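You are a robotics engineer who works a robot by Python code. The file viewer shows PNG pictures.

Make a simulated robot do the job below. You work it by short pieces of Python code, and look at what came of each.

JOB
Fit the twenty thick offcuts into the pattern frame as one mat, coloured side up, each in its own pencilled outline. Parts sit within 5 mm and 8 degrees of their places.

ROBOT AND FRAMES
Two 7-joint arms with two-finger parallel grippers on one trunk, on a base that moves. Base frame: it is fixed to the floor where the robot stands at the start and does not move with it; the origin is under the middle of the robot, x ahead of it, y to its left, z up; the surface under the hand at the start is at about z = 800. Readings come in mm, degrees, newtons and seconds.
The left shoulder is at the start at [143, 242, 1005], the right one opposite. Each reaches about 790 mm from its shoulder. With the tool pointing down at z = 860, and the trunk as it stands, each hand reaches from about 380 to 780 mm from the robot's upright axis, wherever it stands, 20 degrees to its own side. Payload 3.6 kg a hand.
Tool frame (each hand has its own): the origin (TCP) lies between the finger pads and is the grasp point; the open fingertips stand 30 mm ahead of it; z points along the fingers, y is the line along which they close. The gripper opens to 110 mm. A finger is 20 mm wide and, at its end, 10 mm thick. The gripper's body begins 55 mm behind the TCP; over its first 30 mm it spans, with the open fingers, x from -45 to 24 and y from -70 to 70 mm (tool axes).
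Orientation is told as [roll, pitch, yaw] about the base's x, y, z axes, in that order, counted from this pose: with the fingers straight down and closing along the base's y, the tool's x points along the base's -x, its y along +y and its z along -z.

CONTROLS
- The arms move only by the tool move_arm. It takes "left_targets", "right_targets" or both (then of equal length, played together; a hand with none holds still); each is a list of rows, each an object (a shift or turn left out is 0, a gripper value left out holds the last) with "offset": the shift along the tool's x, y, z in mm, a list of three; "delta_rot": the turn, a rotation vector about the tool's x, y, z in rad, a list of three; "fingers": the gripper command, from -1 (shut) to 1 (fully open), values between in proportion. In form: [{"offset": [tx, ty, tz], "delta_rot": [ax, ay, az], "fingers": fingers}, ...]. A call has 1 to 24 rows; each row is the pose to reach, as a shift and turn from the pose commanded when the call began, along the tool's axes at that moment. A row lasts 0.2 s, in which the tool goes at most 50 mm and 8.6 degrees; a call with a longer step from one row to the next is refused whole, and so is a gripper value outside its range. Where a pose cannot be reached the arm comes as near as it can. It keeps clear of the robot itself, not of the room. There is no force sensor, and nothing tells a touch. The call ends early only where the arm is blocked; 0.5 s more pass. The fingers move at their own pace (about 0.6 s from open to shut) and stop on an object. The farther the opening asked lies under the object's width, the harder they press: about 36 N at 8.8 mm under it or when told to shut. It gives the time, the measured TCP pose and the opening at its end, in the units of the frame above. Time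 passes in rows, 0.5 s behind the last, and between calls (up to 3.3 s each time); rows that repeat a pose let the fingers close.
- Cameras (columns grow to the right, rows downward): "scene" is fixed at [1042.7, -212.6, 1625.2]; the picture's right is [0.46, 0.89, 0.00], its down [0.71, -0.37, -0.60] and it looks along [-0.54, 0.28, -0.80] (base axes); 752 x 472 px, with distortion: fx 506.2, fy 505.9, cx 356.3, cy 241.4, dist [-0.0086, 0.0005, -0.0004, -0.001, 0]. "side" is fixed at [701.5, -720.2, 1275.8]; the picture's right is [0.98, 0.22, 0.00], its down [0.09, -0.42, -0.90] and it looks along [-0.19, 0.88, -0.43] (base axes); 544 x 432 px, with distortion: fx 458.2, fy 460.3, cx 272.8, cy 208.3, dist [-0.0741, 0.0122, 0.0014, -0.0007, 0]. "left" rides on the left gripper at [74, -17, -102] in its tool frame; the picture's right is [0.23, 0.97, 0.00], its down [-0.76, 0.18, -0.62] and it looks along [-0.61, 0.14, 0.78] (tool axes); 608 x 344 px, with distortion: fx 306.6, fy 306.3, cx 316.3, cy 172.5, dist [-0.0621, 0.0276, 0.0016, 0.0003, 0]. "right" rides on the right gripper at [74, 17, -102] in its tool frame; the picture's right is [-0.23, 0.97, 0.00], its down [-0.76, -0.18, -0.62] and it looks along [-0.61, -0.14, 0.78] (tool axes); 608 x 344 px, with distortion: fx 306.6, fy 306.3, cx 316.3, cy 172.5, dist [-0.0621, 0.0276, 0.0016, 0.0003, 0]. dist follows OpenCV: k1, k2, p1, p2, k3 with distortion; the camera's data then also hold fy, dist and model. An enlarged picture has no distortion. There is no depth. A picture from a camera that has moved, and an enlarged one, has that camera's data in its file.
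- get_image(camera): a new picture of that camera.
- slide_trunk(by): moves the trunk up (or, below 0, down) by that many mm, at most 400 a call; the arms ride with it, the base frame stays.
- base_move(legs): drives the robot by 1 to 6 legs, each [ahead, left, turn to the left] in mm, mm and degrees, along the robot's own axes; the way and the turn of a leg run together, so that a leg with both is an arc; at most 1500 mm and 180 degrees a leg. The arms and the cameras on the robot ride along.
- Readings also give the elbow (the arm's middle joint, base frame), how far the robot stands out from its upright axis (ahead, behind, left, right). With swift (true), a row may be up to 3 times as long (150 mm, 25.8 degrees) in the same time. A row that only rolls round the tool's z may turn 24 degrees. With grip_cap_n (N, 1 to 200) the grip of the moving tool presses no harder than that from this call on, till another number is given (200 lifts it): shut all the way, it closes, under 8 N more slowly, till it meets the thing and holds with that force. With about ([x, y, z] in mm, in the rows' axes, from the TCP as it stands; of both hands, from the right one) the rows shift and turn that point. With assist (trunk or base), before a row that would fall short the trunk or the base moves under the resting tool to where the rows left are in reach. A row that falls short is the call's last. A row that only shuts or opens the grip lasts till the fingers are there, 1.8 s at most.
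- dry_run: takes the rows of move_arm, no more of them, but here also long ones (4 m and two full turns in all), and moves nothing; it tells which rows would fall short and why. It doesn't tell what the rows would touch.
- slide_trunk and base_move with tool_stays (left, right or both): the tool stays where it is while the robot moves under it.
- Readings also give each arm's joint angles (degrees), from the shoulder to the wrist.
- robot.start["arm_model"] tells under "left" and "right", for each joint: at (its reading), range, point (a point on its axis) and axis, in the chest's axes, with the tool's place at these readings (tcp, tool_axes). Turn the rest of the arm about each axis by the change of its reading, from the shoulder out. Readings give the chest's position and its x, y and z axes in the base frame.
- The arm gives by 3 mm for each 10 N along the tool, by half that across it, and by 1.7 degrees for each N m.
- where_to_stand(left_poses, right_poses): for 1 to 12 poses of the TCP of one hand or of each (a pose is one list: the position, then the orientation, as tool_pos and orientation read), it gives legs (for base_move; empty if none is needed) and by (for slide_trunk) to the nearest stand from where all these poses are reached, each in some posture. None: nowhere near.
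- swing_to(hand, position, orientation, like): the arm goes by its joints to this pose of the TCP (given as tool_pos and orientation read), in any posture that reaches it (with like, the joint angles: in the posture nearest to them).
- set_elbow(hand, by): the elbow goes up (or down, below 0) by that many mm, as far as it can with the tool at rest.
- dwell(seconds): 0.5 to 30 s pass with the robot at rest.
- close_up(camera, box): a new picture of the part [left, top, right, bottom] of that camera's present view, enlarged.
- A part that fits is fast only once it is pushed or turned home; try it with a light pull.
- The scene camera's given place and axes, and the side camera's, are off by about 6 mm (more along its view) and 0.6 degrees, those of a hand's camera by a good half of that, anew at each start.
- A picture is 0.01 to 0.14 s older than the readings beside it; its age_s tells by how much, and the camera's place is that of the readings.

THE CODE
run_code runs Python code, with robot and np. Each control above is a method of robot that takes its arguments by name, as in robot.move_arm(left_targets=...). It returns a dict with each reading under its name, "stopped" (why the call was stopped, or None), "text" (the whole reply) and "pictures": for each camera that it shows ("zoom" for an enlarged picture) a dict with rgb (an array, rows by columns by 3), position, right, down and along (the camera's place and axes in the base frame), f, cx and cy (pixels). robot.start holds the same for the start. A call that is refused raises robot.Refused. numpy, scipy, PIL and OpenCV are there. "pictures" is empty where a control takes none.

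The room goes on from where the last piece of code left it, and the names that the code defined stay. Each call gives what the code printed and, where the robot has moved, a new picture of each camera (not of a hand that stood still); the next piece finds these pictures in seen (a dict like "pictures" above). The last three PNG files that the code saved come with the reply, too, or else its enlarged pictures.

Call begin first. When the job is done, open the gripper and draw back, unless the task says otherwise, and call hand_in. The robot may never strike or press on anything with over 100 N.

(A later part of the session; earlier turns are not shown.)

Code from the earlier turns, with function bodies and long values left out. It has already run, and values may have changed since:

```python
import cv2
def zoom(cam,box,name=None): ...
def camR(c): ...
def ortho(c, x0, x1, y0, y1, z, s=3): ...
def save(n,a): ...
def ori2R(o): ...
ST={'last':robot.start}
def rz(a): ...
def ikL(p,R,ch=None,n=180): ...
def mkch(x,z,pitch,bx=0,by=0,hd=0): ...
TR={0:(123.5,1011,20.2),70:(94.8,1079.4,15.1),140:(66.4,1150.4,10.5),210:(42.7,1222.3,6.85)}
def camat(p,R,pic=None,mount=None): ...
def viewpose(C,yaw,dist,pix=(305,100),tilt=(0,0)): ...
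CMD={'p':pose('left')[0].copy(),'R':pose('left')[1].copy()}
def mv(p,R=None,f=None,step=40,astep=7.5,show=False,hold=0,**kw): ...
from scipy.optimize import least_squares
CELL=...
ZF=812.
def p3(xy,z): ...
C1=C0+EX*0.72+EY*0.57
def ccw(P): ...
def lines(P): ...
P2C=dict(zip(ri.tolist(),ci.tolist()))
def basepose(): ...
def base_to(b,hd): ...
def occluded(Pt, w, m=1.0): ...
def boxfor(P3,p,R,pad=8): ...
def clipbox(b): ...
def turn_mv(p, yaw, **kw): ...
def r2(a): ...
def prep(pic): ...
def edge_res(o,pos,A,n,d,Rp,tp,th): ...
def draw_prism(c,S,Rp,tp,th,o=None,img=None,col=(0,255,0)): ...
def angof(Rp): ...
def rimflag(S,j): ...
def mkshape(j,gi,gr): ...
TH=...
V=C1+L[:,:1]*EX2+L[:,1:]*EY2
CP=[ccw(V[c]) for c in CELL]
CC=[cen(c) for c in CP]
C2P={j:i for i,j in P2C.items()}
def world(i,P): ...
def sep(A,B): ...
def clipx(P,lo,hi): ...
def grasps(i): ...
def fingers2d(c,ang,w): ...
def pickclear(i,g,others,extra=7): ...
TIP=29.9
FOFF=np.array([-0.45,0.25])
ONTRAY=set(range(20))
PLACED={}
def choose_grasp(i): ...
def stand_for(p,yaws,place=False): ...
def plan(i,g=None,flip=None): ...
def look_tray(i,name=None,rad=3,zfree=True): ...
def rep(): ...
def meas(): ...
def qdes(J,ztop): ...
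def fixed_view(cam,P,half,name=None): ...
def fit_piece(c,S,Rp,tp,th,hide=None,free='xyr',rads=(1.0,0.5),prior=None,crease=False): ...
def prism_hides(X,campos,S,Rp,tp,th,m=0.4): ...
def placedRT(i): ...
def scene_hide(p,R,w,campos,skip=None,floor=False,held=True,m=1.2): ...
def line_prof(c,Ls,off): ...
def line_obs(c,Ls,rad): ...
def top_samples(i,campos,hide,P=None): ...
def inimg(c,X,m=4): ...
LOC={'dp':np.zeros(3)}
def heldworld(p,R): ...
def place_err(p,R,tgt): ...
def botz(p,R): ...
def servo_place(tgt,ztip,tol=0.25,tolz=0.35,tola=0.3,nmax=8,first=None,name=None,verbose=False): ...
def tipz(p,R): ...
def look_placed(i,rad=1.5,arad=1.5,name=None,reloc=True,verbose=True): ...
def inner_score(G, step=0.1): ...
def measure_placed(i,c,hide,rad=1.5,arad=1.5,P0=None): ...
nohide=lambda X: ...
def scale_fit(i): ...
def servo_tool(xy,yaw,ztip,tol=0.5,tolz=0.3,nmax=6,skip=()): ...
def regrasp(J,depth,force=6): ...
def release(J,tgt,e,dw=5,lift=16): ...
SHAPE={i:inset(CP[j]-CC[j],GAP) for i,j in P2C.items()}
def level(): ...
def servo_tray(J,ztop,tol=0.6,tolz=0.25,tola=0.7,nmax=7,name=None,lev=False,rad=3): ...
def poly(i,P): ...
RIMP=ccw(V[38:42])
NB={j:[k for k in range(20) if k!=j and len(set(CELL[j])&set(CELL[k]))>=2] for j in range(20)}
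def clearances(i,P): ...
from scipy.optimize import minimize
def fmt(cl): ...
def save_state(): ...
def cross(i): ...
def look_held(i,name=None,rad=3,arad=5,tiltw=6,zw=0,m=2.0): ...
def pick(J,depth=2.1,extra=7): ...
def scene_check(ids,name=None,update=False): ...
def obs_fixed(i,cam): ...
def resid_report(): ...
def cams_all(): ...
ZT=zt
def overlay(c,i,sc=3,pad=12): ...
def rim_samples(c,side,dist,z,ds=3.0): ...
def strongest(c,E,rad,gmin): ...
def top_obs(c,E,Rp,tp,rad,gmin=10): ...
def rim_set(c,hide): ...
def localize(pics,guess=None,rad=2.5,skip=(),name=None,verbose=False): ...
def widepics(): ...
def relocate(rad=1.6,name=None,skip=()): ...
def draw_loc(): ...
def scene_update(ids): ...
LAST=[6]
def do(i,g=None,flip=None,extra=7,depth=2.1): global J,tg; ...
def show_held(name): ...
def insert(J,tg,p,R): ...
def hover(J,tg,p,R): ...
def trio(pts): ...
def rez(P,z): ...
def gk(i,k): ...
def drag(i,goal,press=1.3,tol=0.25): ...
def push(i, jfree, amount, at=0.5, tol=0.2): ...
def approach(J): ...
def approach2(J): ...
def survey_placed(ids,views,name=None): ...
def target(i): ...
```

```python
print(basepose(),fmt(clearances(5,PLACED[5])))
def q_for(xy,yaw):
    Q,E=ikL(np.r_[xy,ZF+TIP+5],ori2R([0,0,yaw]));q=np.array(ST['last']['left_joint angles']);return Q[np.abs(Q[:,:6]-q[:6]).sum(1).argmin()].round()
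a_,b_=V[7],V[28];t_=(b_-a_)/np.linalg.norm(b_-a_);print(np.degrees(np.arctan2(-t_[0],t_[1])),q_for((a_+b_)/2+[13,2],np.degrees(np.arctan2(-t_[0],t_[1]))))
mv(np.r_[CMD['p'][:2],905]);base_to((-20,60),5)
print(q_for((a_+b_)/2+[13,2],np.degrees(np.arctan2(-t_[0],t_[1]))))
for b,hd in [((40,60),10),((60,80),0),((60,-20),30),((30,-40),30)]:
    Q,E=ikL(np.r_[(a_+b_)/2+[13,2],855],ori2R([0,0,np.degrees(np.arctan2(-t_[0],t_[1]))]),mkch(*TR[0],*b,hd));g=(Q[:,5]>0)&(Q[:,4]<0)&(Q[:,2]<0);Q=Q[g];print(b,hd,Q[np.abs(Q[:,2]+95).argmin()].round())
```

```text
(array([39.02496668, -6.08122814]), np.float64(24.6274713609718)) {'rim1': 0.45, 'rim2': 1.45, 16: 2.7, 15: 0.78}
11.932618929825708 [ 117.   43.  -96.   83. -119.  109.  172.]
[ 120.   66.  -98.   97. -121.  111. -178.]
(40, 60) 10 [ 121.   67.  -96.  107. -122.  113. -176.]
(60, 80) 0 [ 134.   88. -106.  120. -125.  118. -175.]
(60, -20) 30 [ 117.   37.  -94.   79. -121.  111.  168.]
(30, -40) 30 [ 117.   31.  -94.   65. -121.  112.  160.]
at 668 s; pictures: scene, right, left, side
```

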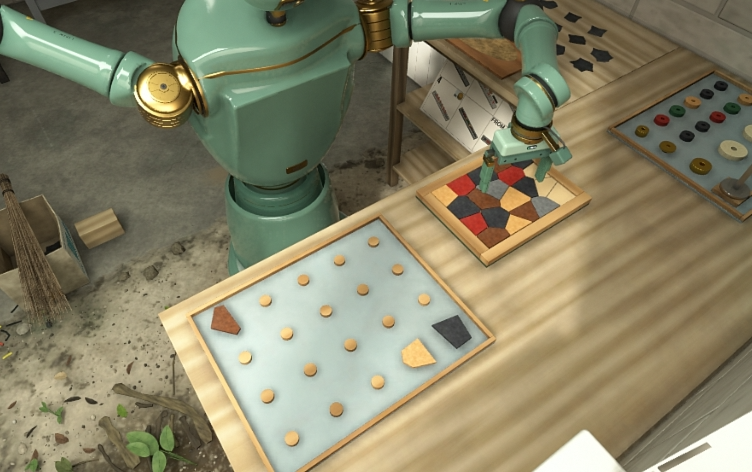

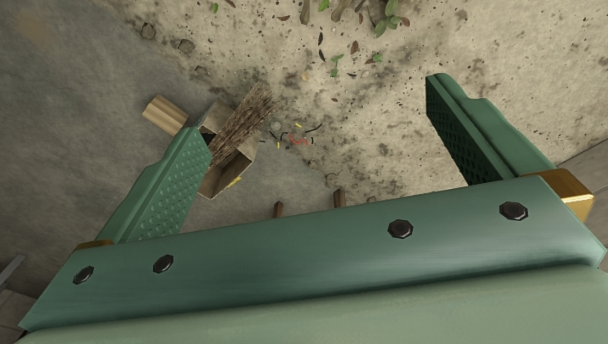

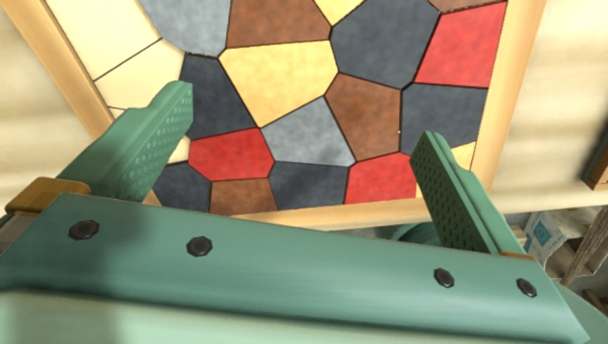

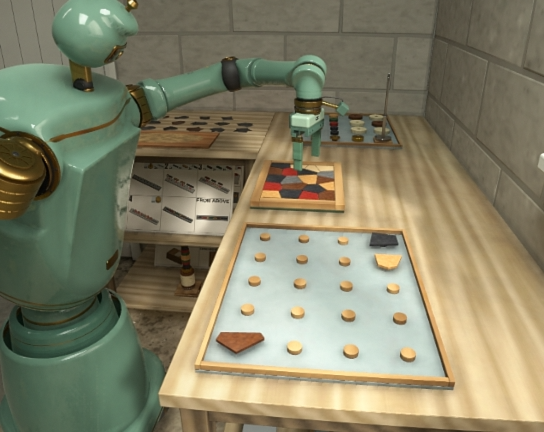

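```python
def push_back(i,jfree,amount,at=0.5):
    a,b=V[list(set(CELL[P2C[i]])&set(CELL[jfree]))];t=(b-a)/np.linalg.norm(b-a);n=np.array([t[1],-t[0]]);n*=np.sign(n@(a-CC[P2C[i]]))
    P0=PLACED[i].copy();off0=(P0[:2]-CC[P2C[i]])@n;xy=a+t*at*np.linalg.norm(b-a)+n*(off0-0.55+10.5+2.5);yaw=np.degrees(np.arctan2(n[1],n[0]))+180
    F=ccw(np.array([(-10.5,-10.8),(10.5,-10.8),(10.5,10.8),(-10.5,10.8)])@r2(yaw).T+xy);nr,dr=lines(RIMP)
    room=min([sep(F,poly(o,PLACED[o])) for o in PLACED]+[(dr-F@nr.T).min()]);print(' push yaw',round(yaw),'room',round(room,1));assert room>1.5
    mv(np.r_[CMD['p'][:2],max(CMD['p'][2],ZF+TIP+22)]);turn_mv(np.r_[xy,ZF+TIP+22],yaw,f=-1,hold=3);mv(CMD['p']+[0,0,-8],level())
    localize(widepics(),rad=2.4);servo_tool(xy,yaw,7.5,0.7,1.0);p,R=servo_tool(xy,yaw,2.0,0.9,0.6,nmax=3)
    mv(CMD['p']-np.r_[n*2.0,0],step=2);c0=CMD['p'].copy()
    for k in range(10):
        p,R=relocate(skip=(i,));trav=-((p+R@np.r_[FOFF,TIP])[:2]-xy)@n;print('   travel',trav.round(2),'tip',tipz(p,R).round(1),LOC['info'])
        if trav>2.9+amount-0.2 or np.linalg.norm(CMD['p']-c0)>amount+2.4: break
        mv(CMD['p']-np.r_[n*min(0.6,2.9+amount-trav),0])
    PLACED[i][:2]-=n*np.clip(trav-2.9,0,amount+0.3)
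    mv(CMD['p']+np.r_[n*2.5,0],step=3);mv(CMD['p']+np.r_[-n*25,22]*[0,0,1],step=10);mv(np.r_[PLACED[i][:2],CMD['p'][2]],f=1,hold=2)
    return look_placed(i,name='a.png')
base_to((30,20),20)
push_back(5,9,1.1);print(fmt(clearances(5,PLACED[5])))
for i in (18,0,19): print(i,(target(i)-np.r_[CC[P2C[i]],0]).round(2),fmt(clearances(i,target(i))))
```

```text
push yaw 192 room 2.5
 tool servo 1 [ 0.61 -0.07  0.19] -0.1
 tool servo 1 [-0.55  0.04 -0.06] -0.08
   travel 1.96 tip 2.0 lines 33/0.01 edges 405/0.08 rim 0/0.00 sd [0.08 0.14 0.21] vs read [ 0.2 -0.5 -0.1]
   travel 2.85 tip 1.8 lines 33/0.01 edges 398/0.09 rim 0/0.00 sd [0.08 0.14 0.21] vs read [ 0.7 -0.  -1.5]
   travel 3.21 tip 2.1 lines 33/0.01 edges 406/0.08 rim 0/0.00 sd [0.08 0.14 0.21] vs read [ 0.4 -1.8  0.4]
   travel 3.21 tip 2.1 lines 33/0.01 edges 407/0.08 rim 0/0.00 sd [0.08 0.14 0.21] vs read [ 0.4 -1.8  0.4]
   travel 4.25 tip 1.5 lines 33/0.01 edges 415/0.08 rim 0/0.00 sd [0.08 0.14 0.21] vs read [ 0.9 -0.9  0.6]
 piece 5 off [-0.07  0.07 -0.03] edges [(0, 9, 0.21), (1, 17, 0.03), (3, 15, 0.13), (4, 20, -0.03)]
{'rim1': 0.46, 'rim2': 0.48, 16: 2.27, 15: 1.36}
18 [ 0.13 -0.23  0.  ] {'rim1': 0.79, 5: 1.22, 15: 1.1, 17: 1.33}
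0 [-0.01 -0.43  0.  ] {'rim1': 0.98, 17: 1.41, 4: 1.31}
19 [-0.29 -0.34  0.  ] {'rim0': 0.88, 'rim1': 0.86, 4: 1.18}
at 682 s; pictures: scene, right, left, side, a.png
```

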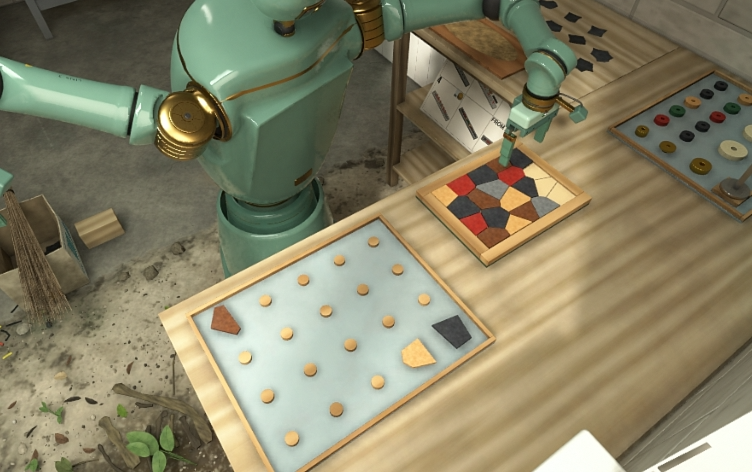

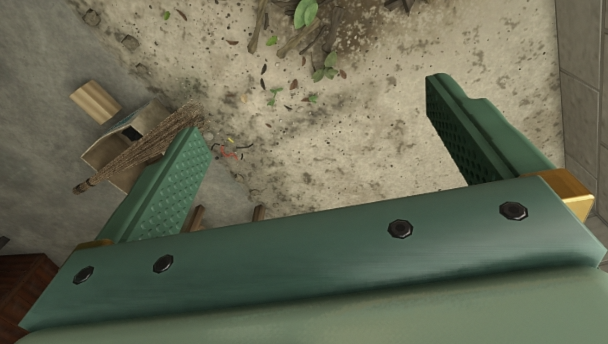

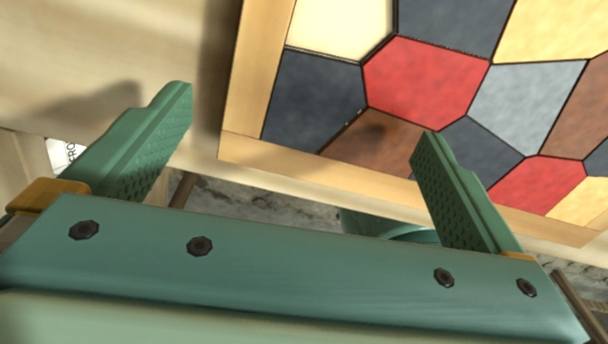

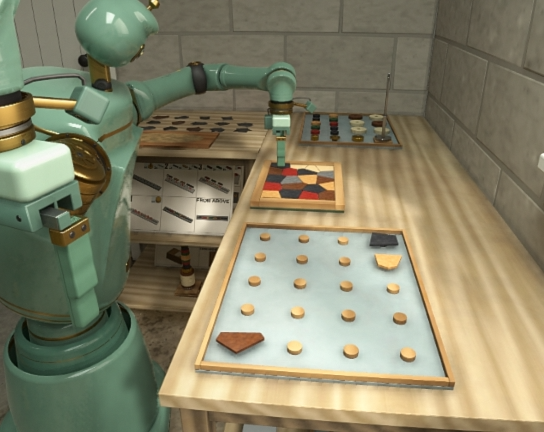

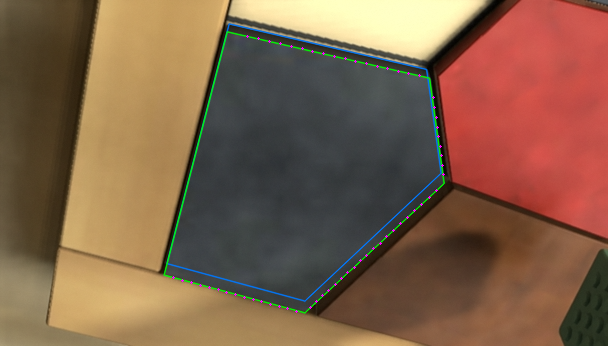

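```python
do(18,gk(18,2));print(pickclear(19,gk(19,1),ONTRAY,6),pickclear(19,gk(19,2),ONTRAY,6));do(19,gk(19,1),extra=6)
print((target(0)-np.r_[CC[14],0]).round(2),fmt(clearances(0,target(0))))
```

```text
PICK 18 cell 9 k 2 w 46.4 clear [24.8 35.4]
 tray servo 1 [ 0.47 -0.18  0.1 ] 0.03 n 79 0.039 tilt [-0.21  0.08] z read 0.99
 tray servo 2 [ 0.22 -0.27  0.09] -0.07 n 79 0.043 tilt [-0.09 -0.11] z read 0.69
 expect [-0.25 -3.2  27.7 ]
 held t [-0.85 -3.5  27.45] tilt [-0.01  0.15] ang 173.56 n 58 0.025 w 46.4
 scene 5 off [ 0.03  0.02 -0.05] diff [ 0.17 -0.08 -0.02] 0.76 
 scene 16 off [ 0.07 -1.27  0.26] diff [ 0.2   0.14 -1.15] 0.16 UNSURE
 scene 15 off [-0.03 -0.17 -0.06] diff [-0.04  0.06  0.07] 0.67 
 held t [-0.89 -3.45 27.45] tilt [-0.01  0.15] ang 173.63 n 58 0.025 w 46.4
 loc lines 44/0.02 edges 476/0.10 rim 0/0.00 sd [0.09 0.09 0.17] vs read [-0.   1.5  0.2]
 target [ 0.16 -0.22  0.  ] {'rim1': 0.78, 5: 1.16, 15: 1.1, 17: 1.32}
 servo 2 err [-0.3  -0.17 -0.17] tip 8.02 bottom 5.74 tooltilt [ 0.19 -0.19] lines 14/0.01 edges 406/0.10 rim 0/0.00 sd [0.06 0.08 0.16] vs read [ 0.6 -0.2 -0.2]
 servo 2 err [ 0.33  0.04 -0.19] tip 5.23 bottom 2.95 tooltilt [ 0.2  -0.17] lines 13/0.01 edges 396/0.10 rim 0/0.00 sd [0.06 0.08 0.16] vs read [ 0.5 -1.6 -1.2]
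 at rest moved [0.45 0.03 0.39]
 held t [-0.89 -3.43 27.44] tilt [-0.    0.14] ang 173.71 n 56 0.038 w 46.4
 clear {'rim1': 0.73, 5: 1.21, 15: 1.1, 17: 1.2} slip [-0.04  0.07 -0.01]
 hand moved at opening [-0.04  0.16 -0.02]
 piece 18 off [0.13 0.43 0.23] edges [(1, 19, 0.18), (2, 25, 0.04), (3, 17, 0.06), (4, 9, 0.05)]
 landed vs predicted [-0.15  0.66  0.06] in tool [-0.07 -0.68]
(99, np.float64(1.6888124321961868)) (99, np.float64(3.564020752817285))
PICK 19 cell 19 k 1 w 55.7 clear [99.   1.7]
 tray servo 1 [-0.15  0.61 -0.75] 0.32 n 91 0.022 tilt [0.02 0.2 ] z read 0.61
 tray servo 1 [0.07 0.55 0.19] 0.29 n 91 0.024 tilt [0.12 0.19] z read 1.15
 expect [ 7.59 -3.42 27.64]
 held t [ 7.54 -3.56 27.77] tilt [0.17 0.06] ang 173.31 n 72 0.021 w 55.7
 scene 18 off [0.13 0.43 0.23] diff [ 0.29 -0.22 -0.08] 0.62 UNSURE
 scene 5 off [ 0.03  0.02 -0.05] diff [-0.85  1.66 -3.  ] 0.09 UNSURE
 scene 15 off [-0.03 -0.17 -0.06] diff [ 1.58 -0.77  2.74] 0.02 UNSURE
 scene 17 off [-0.19 -0.71  0.03] diff [ 1.54 -0.83 -0.02] 0.33 UNSURE
 held t [ 7.5  -3.56 27.78] tilt [0.15 0.06] ang 173.26 n 71 0.081 w 55.7
 loc lines 0/0.00 edges 282/0.08 rim 0/0.00 sd [0.17 0.15 0.21] vs read [ 0.3 -0.5  0.8]
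 target [-0.29 -0.34  0.  ] {'rim0': 0.88, 'rim1': 0.86, 4: 1.18}
 servo 1 err [-0.21 -0.06  0.31] tip 8.55 bottom 5.97 tooltilt [0.18 0.33] lines 0/0.00 edges 258/0.07 rim 0/0.00 sd [0.17 0.16 0.21] vs read [ 0.2 -0.1 -0.4]
 servo 5 err [-0.2   0.93 -0.14] tip 4.63 bottom 2.05 tooltilt [0.18 0.28] lines 0/0.00 edges 228/0.08 rim 0/0.00 sd [0.17 0.22 0.33] vs read [ 1.1 -0.8  0.4]
 at rest moved [-0.   -0.08 -0.  ]
 servo 3 err [ 0.05  0.22 -0.14] tip 5.74 bottom 3.16 tooltilt [0.16 0.35] lines 0/0.00 edges 245/0.07 rim 0/0.00 sd [0.17 0.17 0.23] vs read [-0.1 -0.5  0.2]
 at rest moved [ 0.49 -0.04 -0.47]
 servo 1 err [-0.02 -0.2  -0.14] tip 5.63 bottom 3.05 tooltilt [0.16 0.35] lines 0/0.00 edges 249/0.07 rim 0/0.00 sd [0.17 0.17 0.22] vs read [ 0.3 -0.8  0. ]
 at rest moved [0.   0.07 0.05]
 held t [ 7.52 -3.67 27.77] tilt [0.15 0.06] ang 173.36 n 71 0.075 w 55.7
 clear {'rim0': 0.76, 'rim1': 0.54, 4: 1.46} slip [-0.02 -0.11  0.  ]
 hand moved at opening [ 0.03 -0.8   0.47]
 piece 19 off [-0.6  -0.6   0.48] edges [(0, 22, 0.13), (1, 25, 0.01), (2, 28, 0.08), (3, 16, -0.01)]
 landed vs predicted [-0.33 -0.52  0.33] in tool [-0.39  0.47]
[-0.32 -0.63  0.23] {'rim1': 1.12, 18: 0.91, 17: 1.04, 4: 1.42, 19: 0.7}
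at 737 s; pictures: scene, right, left, side, b.png, c.png, a.png
```

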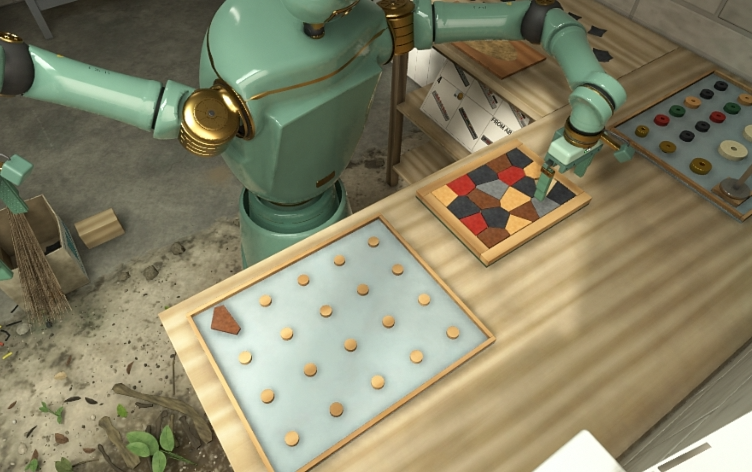

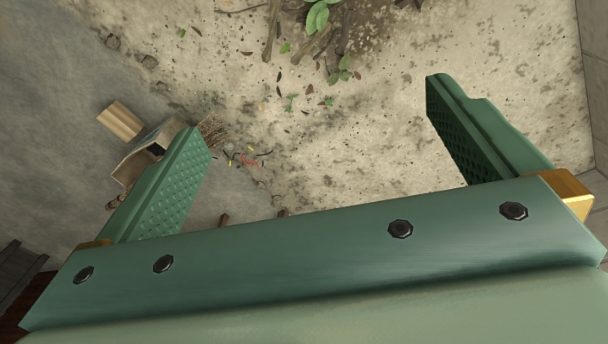

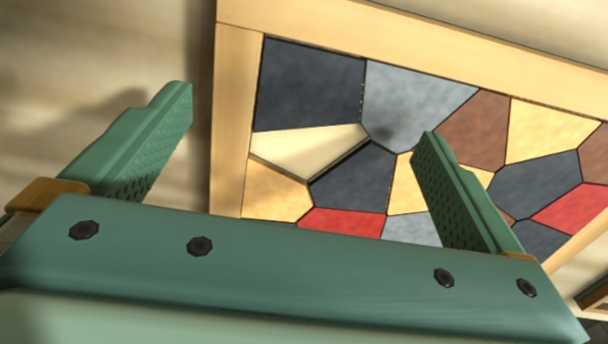

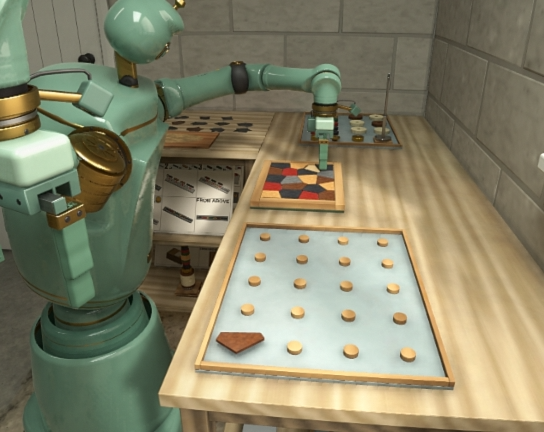

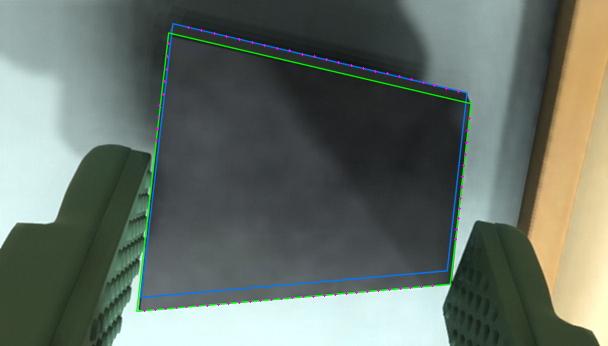

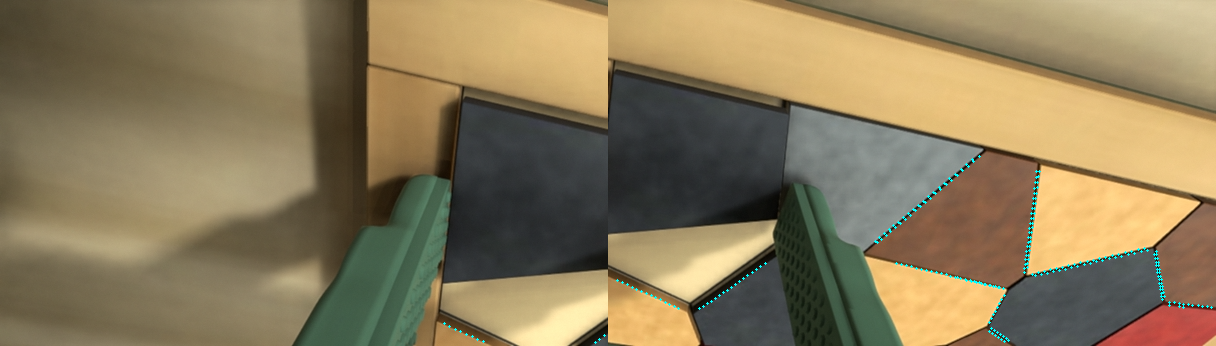

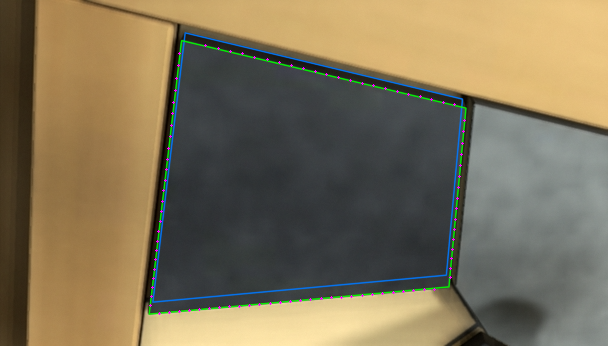

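```python
push(19,14,0.9);print(fmt(clearances(19,PLACED[19])))
survey_placed([19,18,17,4],[([545,490],100,225),([545,490],190,225),([540,480],280,215)],'a.png')
print((target(0)-np.r_[CC[14],0]).round(2),fmt(clearances(0,target(0))))
```

```text
push yaw -155 room 2.4
 tool servo 2 [-0.08  0.33 -0.17] -0.07
 tool servo 1 [ 0.43 -0.1   0.01] -0.11
   hand 2.47 tip 1.3 piece [-0.43 -0.71  0.24]
   hand 2.44 tip 1.5 piece [-0.7  -0.66  0.3 ]
   hand 3.62 tip 2.1 piece [-0.28 -0.37 -0.07]
   hand 4.07 tip 1.6 piece [ 0.15 -0.19 -0.06]
 piece 19 off [ 0.42 -0.23 -0.02] edges [(2, 28, 0.0), (3, 16, -0.01)]
{'rim0': 0.15, 'rim1': 0.81, 4: 1.05}
 loc lines 0/0.00 edges 177/0.11 rim 8/0.25 sd [0.2  0.15 0.32] vs read [-1.2 -0.7 -0.1]
 loc lines 0/0.00 edges 597/0.12 rim 0/0.00 sd [0.18 0.14 0.16] vs read [-0.4 -0.2 -0.6]
 loc lines 0/0.00 edges 246/0.12 rim 0/0.00 sd [0.17 0.19 0.26] vs read [-0.9 -0.6  0.5]
19 off [ 0.37 -0.28  0.18] change [-0.05 -0.05  0.2 ] 147 0.06
18 off [0.13 0.41 0.24] change [ 0.   -0.02  0.01] 195 0.07
17 off [-0.17 -0.66  0.09] change [0.02 0.05 0.06] 218 0.05
4 off [ 0.42 -0.14  0.21] change [-0.    0.1   0.07] 167 0.09
[ 0.05 -0.44  0.18] {'rim1': 0.97, 18: 1.21, 17: 1.38, 4: 1.19, 19: 1.44}
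at 760 s; pictures: scene, left, side, a.png
```

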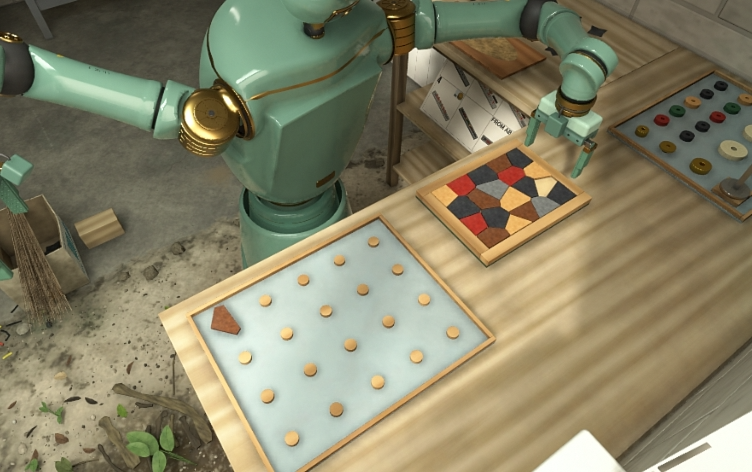

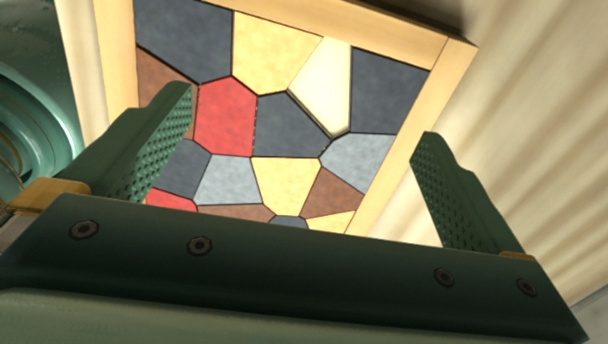

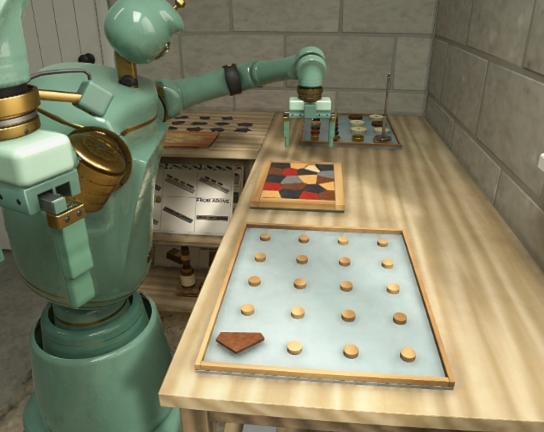

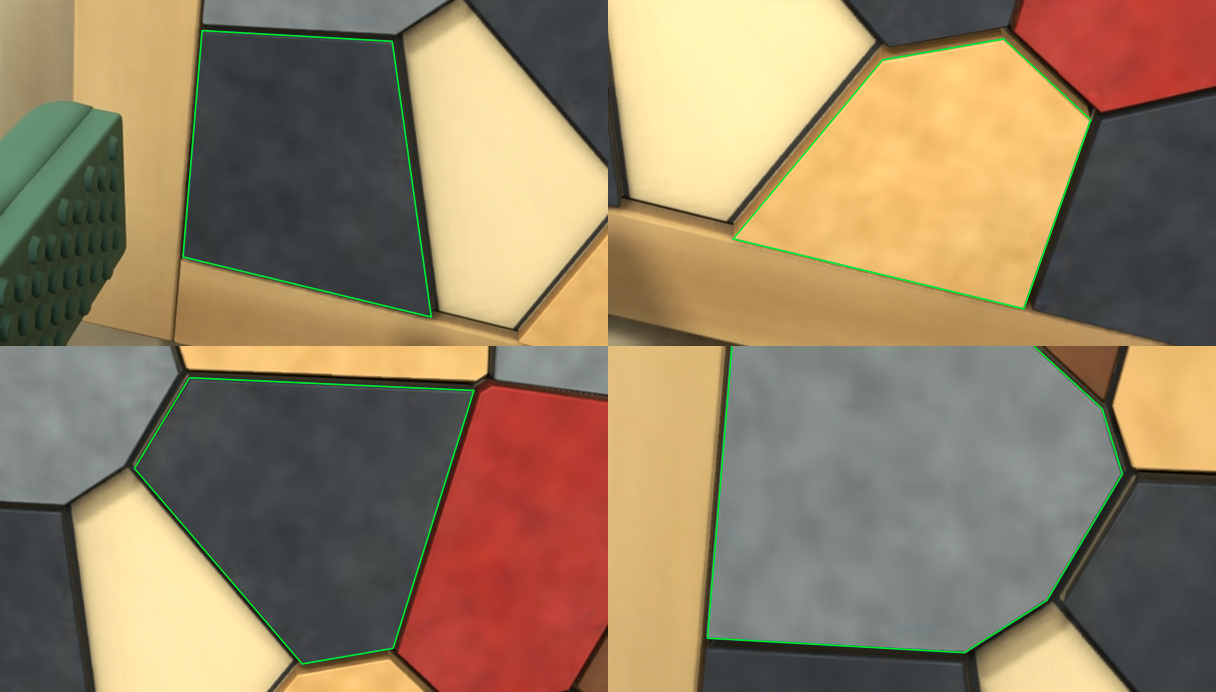

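```python
J=plan(0,gk(0,1));print(J['y2'],J['m']);pick(J,2.0,7)
tg,p,R,e=approach(J);insert(J,tg,p,R);LAST.append(0);save_state()
```

```text
115.08146631972738 [np.float64(115.70592089981365), np.float64(75.56981499509337)]
PICK 0 cell 14 k 1 w 41.1 clear [99.  4.]
 tray servo 1 [-0.06  0.14 -0.22] 0.01 n 82 0.021 tilt [ 0.04 -0.2 ] z read -0.41
 tray servo 2 [ 0.08  0.23 -0.17] -0.03 n 80 0.023 tilt [0.1  0.02] z read -0.58
 expect [-0.32 -5.29 28.07]
 held t [ 0.1  -5.   27.92] tilt [ 0.2  -0.01] ang -114.94 n 55 0.025 w 40.8
 held t [ 0.28 -5.15 27.92] tilt [ 0.2  -0.01] ang -114.91 n 50 0.037 w 40.8
 loc lines 0/0.00 edges 291/0.07 rim 0/0.00 sd [0.11 0.08 0.21] vs read [ 0.4 -1.7 -0.3]
 target [ 0.05 -0.44  0.18] {'rim1': 0.97, 18: 1.21, 17: 1.38, 4: 1.19, 19: 1.44}
 servo 1 err [ 0.25  0.1  -0.22] tip 9.17 bottom 6.25 tooltilt [0.02 0.23] lines 0/0.00 edges 287/0.07 rim 0/0.00 sd [0.11 0.07 0.2 ] vs read [ 1.   0.1 -0.1]
 servo 4 err [ 0.23  0.02 -0.22] tip 5.53 bottom 2.61 tooltilt [0.02 0.22] lines 0/0.00 edges 305/0.08 rim 0/0.00 sd [0.1  0.07 0.18] vs read [ 0.4 -0.4  0.3]
 at rest moved [-0.02  0.07  0.09]
 held t [ 0.04 -4.79 27.92] tilt [ 0.2  -0.01] ang -115.05 n 40 0.017 w 40.8
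 clear {'rim1': 0.87, 18: 0.89, 17: 1.24, 4: 1.39, 19: 1.53} slip [-0.05  0.21 -0.  ]
 hand moved at opening [0.34 0.08 0.2 ]
 piece 0 off [-0.74  1.68  0.09] edges [(1, 28, 0.02), (2, 6, -0.33), (3, 19, 0.02)]
 landed vs predicted [-0.54  2.07 -0.31] in tool [-2.1  -0.38]
at 787 s; pictures: scene, right, left, side, b.png, c.png, a.png
```

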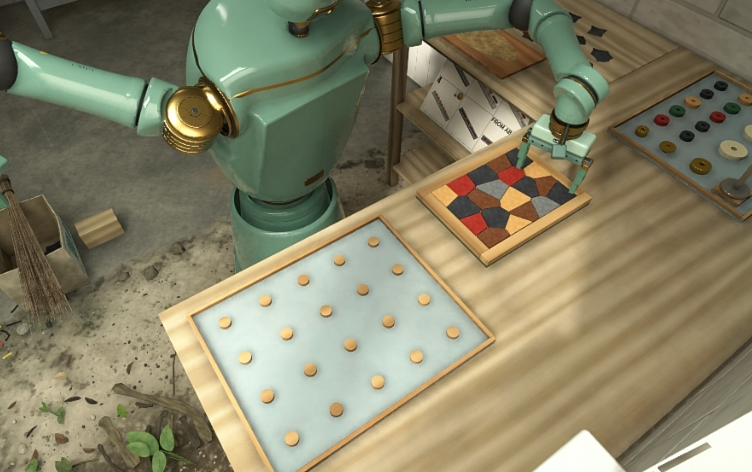

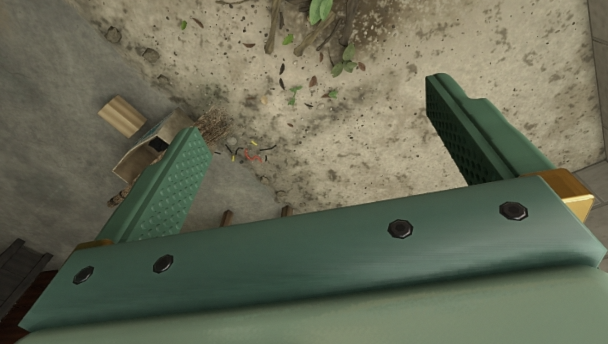

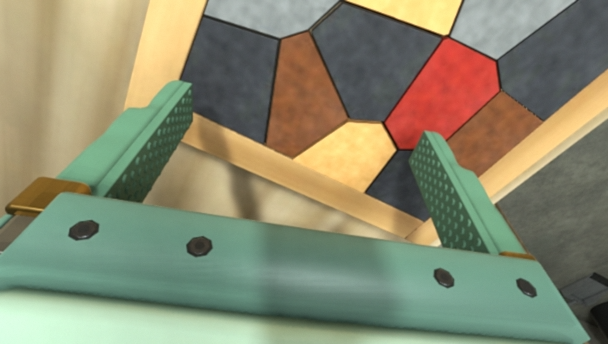

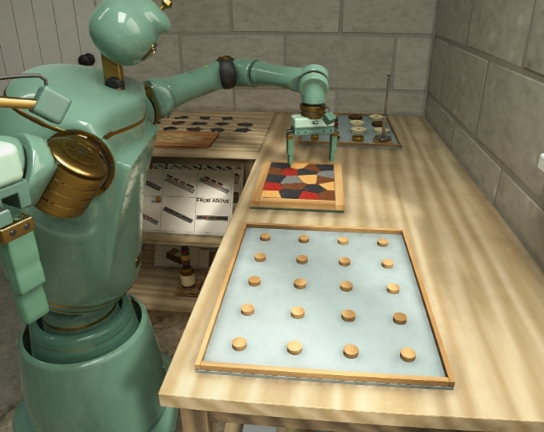

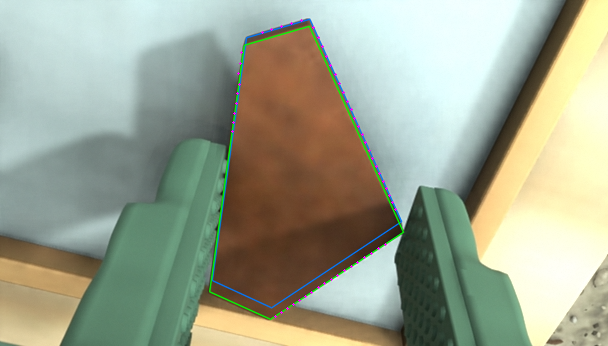

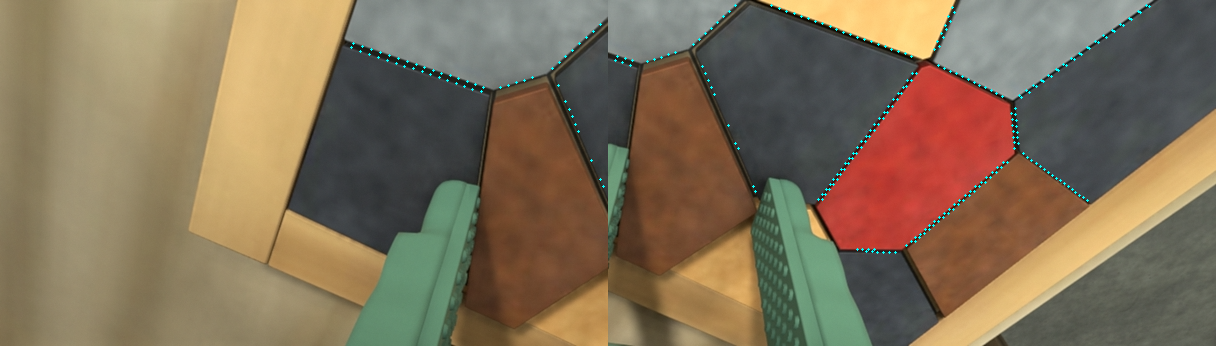

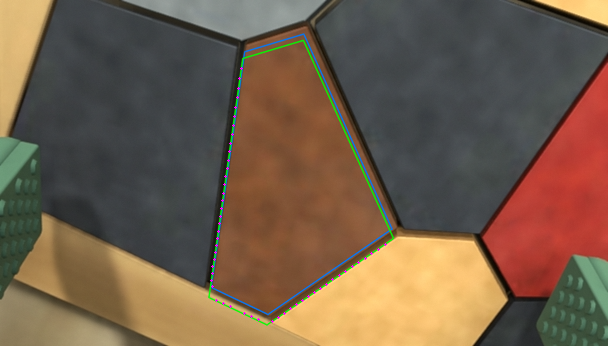

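```python
PLACED[0]=tg-e
mv(np.r_[CMD['p'][:2],960]);mv([520,560,1040])
c1=fixed_view('scene',np.r_[C1,ZF+4],92,'a.png')
c2=fixed_view('side',np.r_[C1,ZF+4],48,'b.png')
c3=fixed_view('scene',np.r_[CC[14]+[0,-15],ZF+4],45,'c.png')
```

```text
at 789 s; pictures: scene, left, side, a.png, b.png, c.png
```

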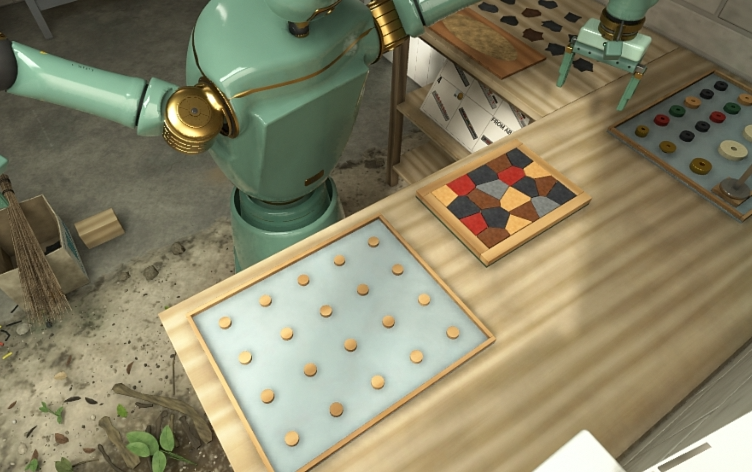

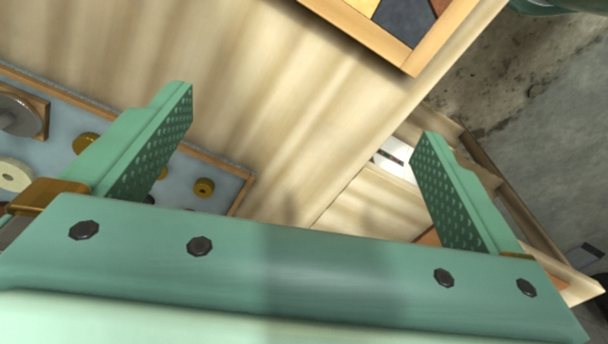

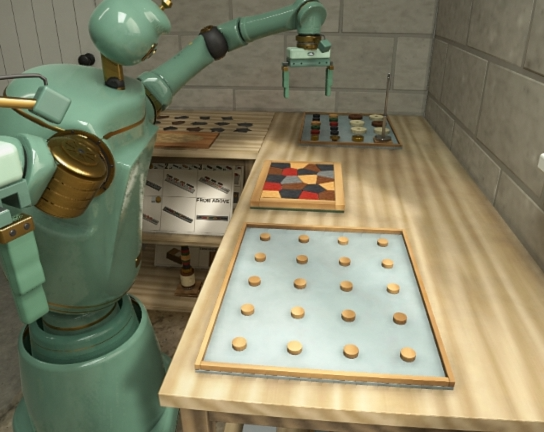

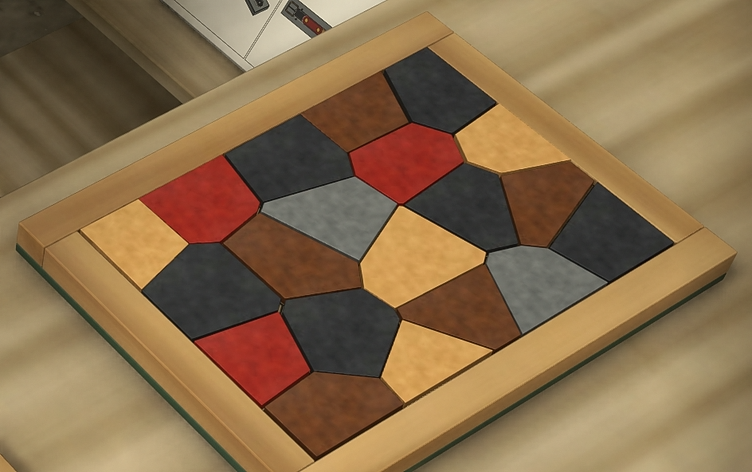

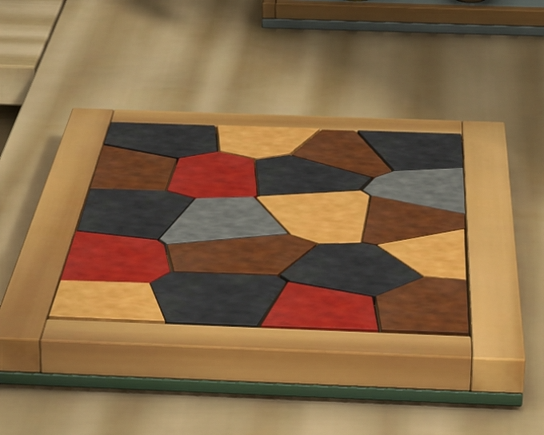

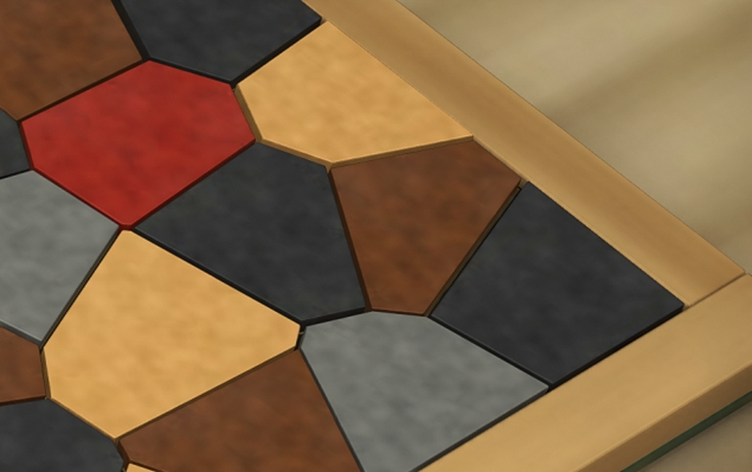

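```python
worst=np.zeros(2)
for i in sorted(PLACED,key=lambda i:P2C[i]):
    N0=np.r_[CC[P2C[i]],0];res=[]
    for cam in ('scene','side'):
        c=fixed_view(cam,np.r_[PLACED[i][:2],ZF+ZT],40);P2,o=measure_placed(i,c,nohide,0.75,0.9);res.append((P2-N0,(np.abs(o['res'])<(0.25 if cam=='scene' else 0.5)).sum()/o['tot']))
    worst=np.maximum(worst,[np.hypot(*res[0][0][:2]),abs(res[0][0][2])])
    print('cell',P2C[i],'scene',res[0][0].round(1),'%.2f'%res[0][1],'side',res[1][0].round(1),'%.2f'%res[1][1])
print('worst',worst.round(2))
ims=[]
for c in (c1,c2):
    im=np.ascontiguousarray(ortho(c,415,650,260,555,ZF+ZT,2.05)[:480,:600])
    for P in CP: cv2.polylines(im,[np.round((P-[415,260])[:,::-1]*2.05*16).astype(np.int32)],True,(0,255,0),1,cv2.LINE_AA,4)
    ims.append(im)
save('a.png',np.hstack(ims));print(ST['last']['left_gripper_width'],ST['last']['right_gripper_width'],ST['last']['left_tool_pos'],ST['last']['right_tool_pos'])
```

```text
cell 0 scene [ 0.4  0.4 -0.2] 1.00 side [ 0.4 -0.2 -0.2] 0.64
cell 1 scene [ 0.3 -0.8  0. ] 0.92 side [ 0.  -0.9  0. ] 0.75
cell 2 scene [ 0.8 -0.3  0.2] 0.74 side [ 1.2 -1.   0.1] 0.80
cell 3 scene [ 0.4 -1.3  0.3] 1.00 side [ 0.2 -1.4  0.1] 0.78
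cell 4 scene [ 0.1 -0.  -0. ] 1.00 side [-0.1 -0.1 -0. ] 0.81
cell 5 scene [-0.6 -0.6 -0. ] 0.99 side [-0.6 -1.  -0.4] 0.82
cell 6 scene [ 0.4 -0.1  0.1] 0.94 side [0.6 0.2 0.1] 0.59
cell 7 scene [0.3 0.2 0.2] 1.00 side [ 0.3 -0.4  0.2] 0.76
cell 8 scene [ 0.  -0.2  0.1] 1.00 side [ 0.3 -1.  -0.1] 0.73
cell 9 scene [0.3 0.2 0.2] 1.00 side [ 0.4 -0.1 -0.1] 0.52
cell 10 scene [-0.6 -0.1  0.5] 1.00 side [-0.4 -1.   0.5] 0.69
cell 11 scene [ 0.2  0.1 -0. ] 0.87 side [0.8 0.  0.6] 0.54
cell 12 scene [ 0.7 -0.4  0.3] 1.00 side [ 0.7 -1.1  0.4] 0.57
cell 13 scene [-0.3 -0.7  0.2] 1.00 side [-0.6 -1.3  0.9] 0.73
cell 14 scene [-1.  -0.4  0.1] 0.78 side [-0.9  0.9 -0. ] 0.61
cell 15 scene [-0.2  0.8  0.1] 0.93 side [-0.2  0.4  0.2] 0.73
cell 16 scene [-0.4  0.8 -0.1] 0.93 side [-0.3  0.6 -0.2] 0.63
cell 17 scene [-0.8  0.6  0.2] 0.67 side [-0.3  0.   0.3] 0.63
cell 18 scene [ 0.5 -0.2  0.2] 0.99 side [ 0.4 -0.6 -0. ] 0.78
cell 19 scene [ 0.4 -0.3  0.1] 0.90 side [ 0.8 -1.2  0.1] 0.79
worst [1.32 0.5 ]
109.6 110.0 [520.0, 561.3, 1038.4] [401.9, -470.6, 1078.3]
at 789 s; pictures: a.png
```

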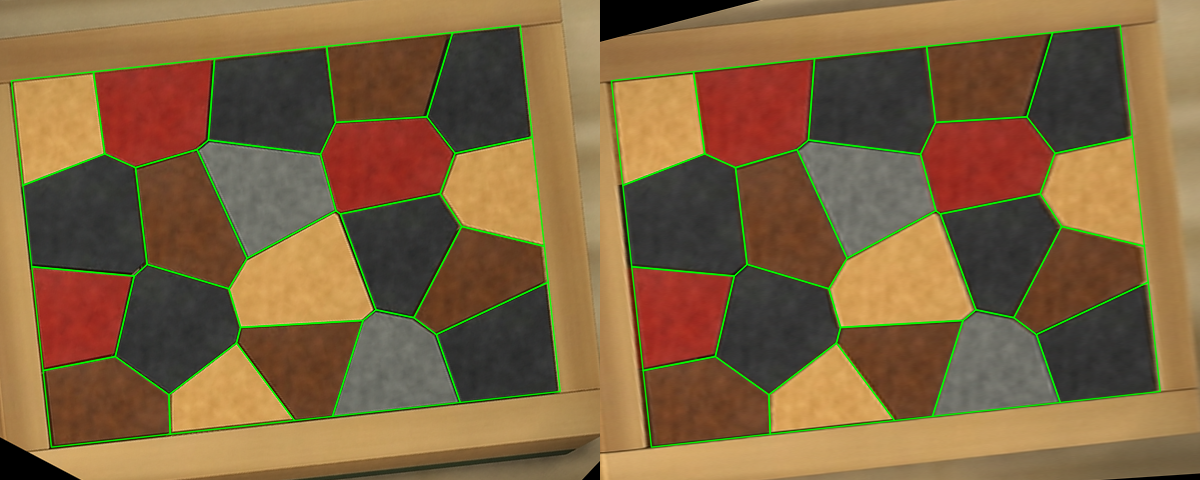

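Request:
hand_in()

```text
Handed in.
```

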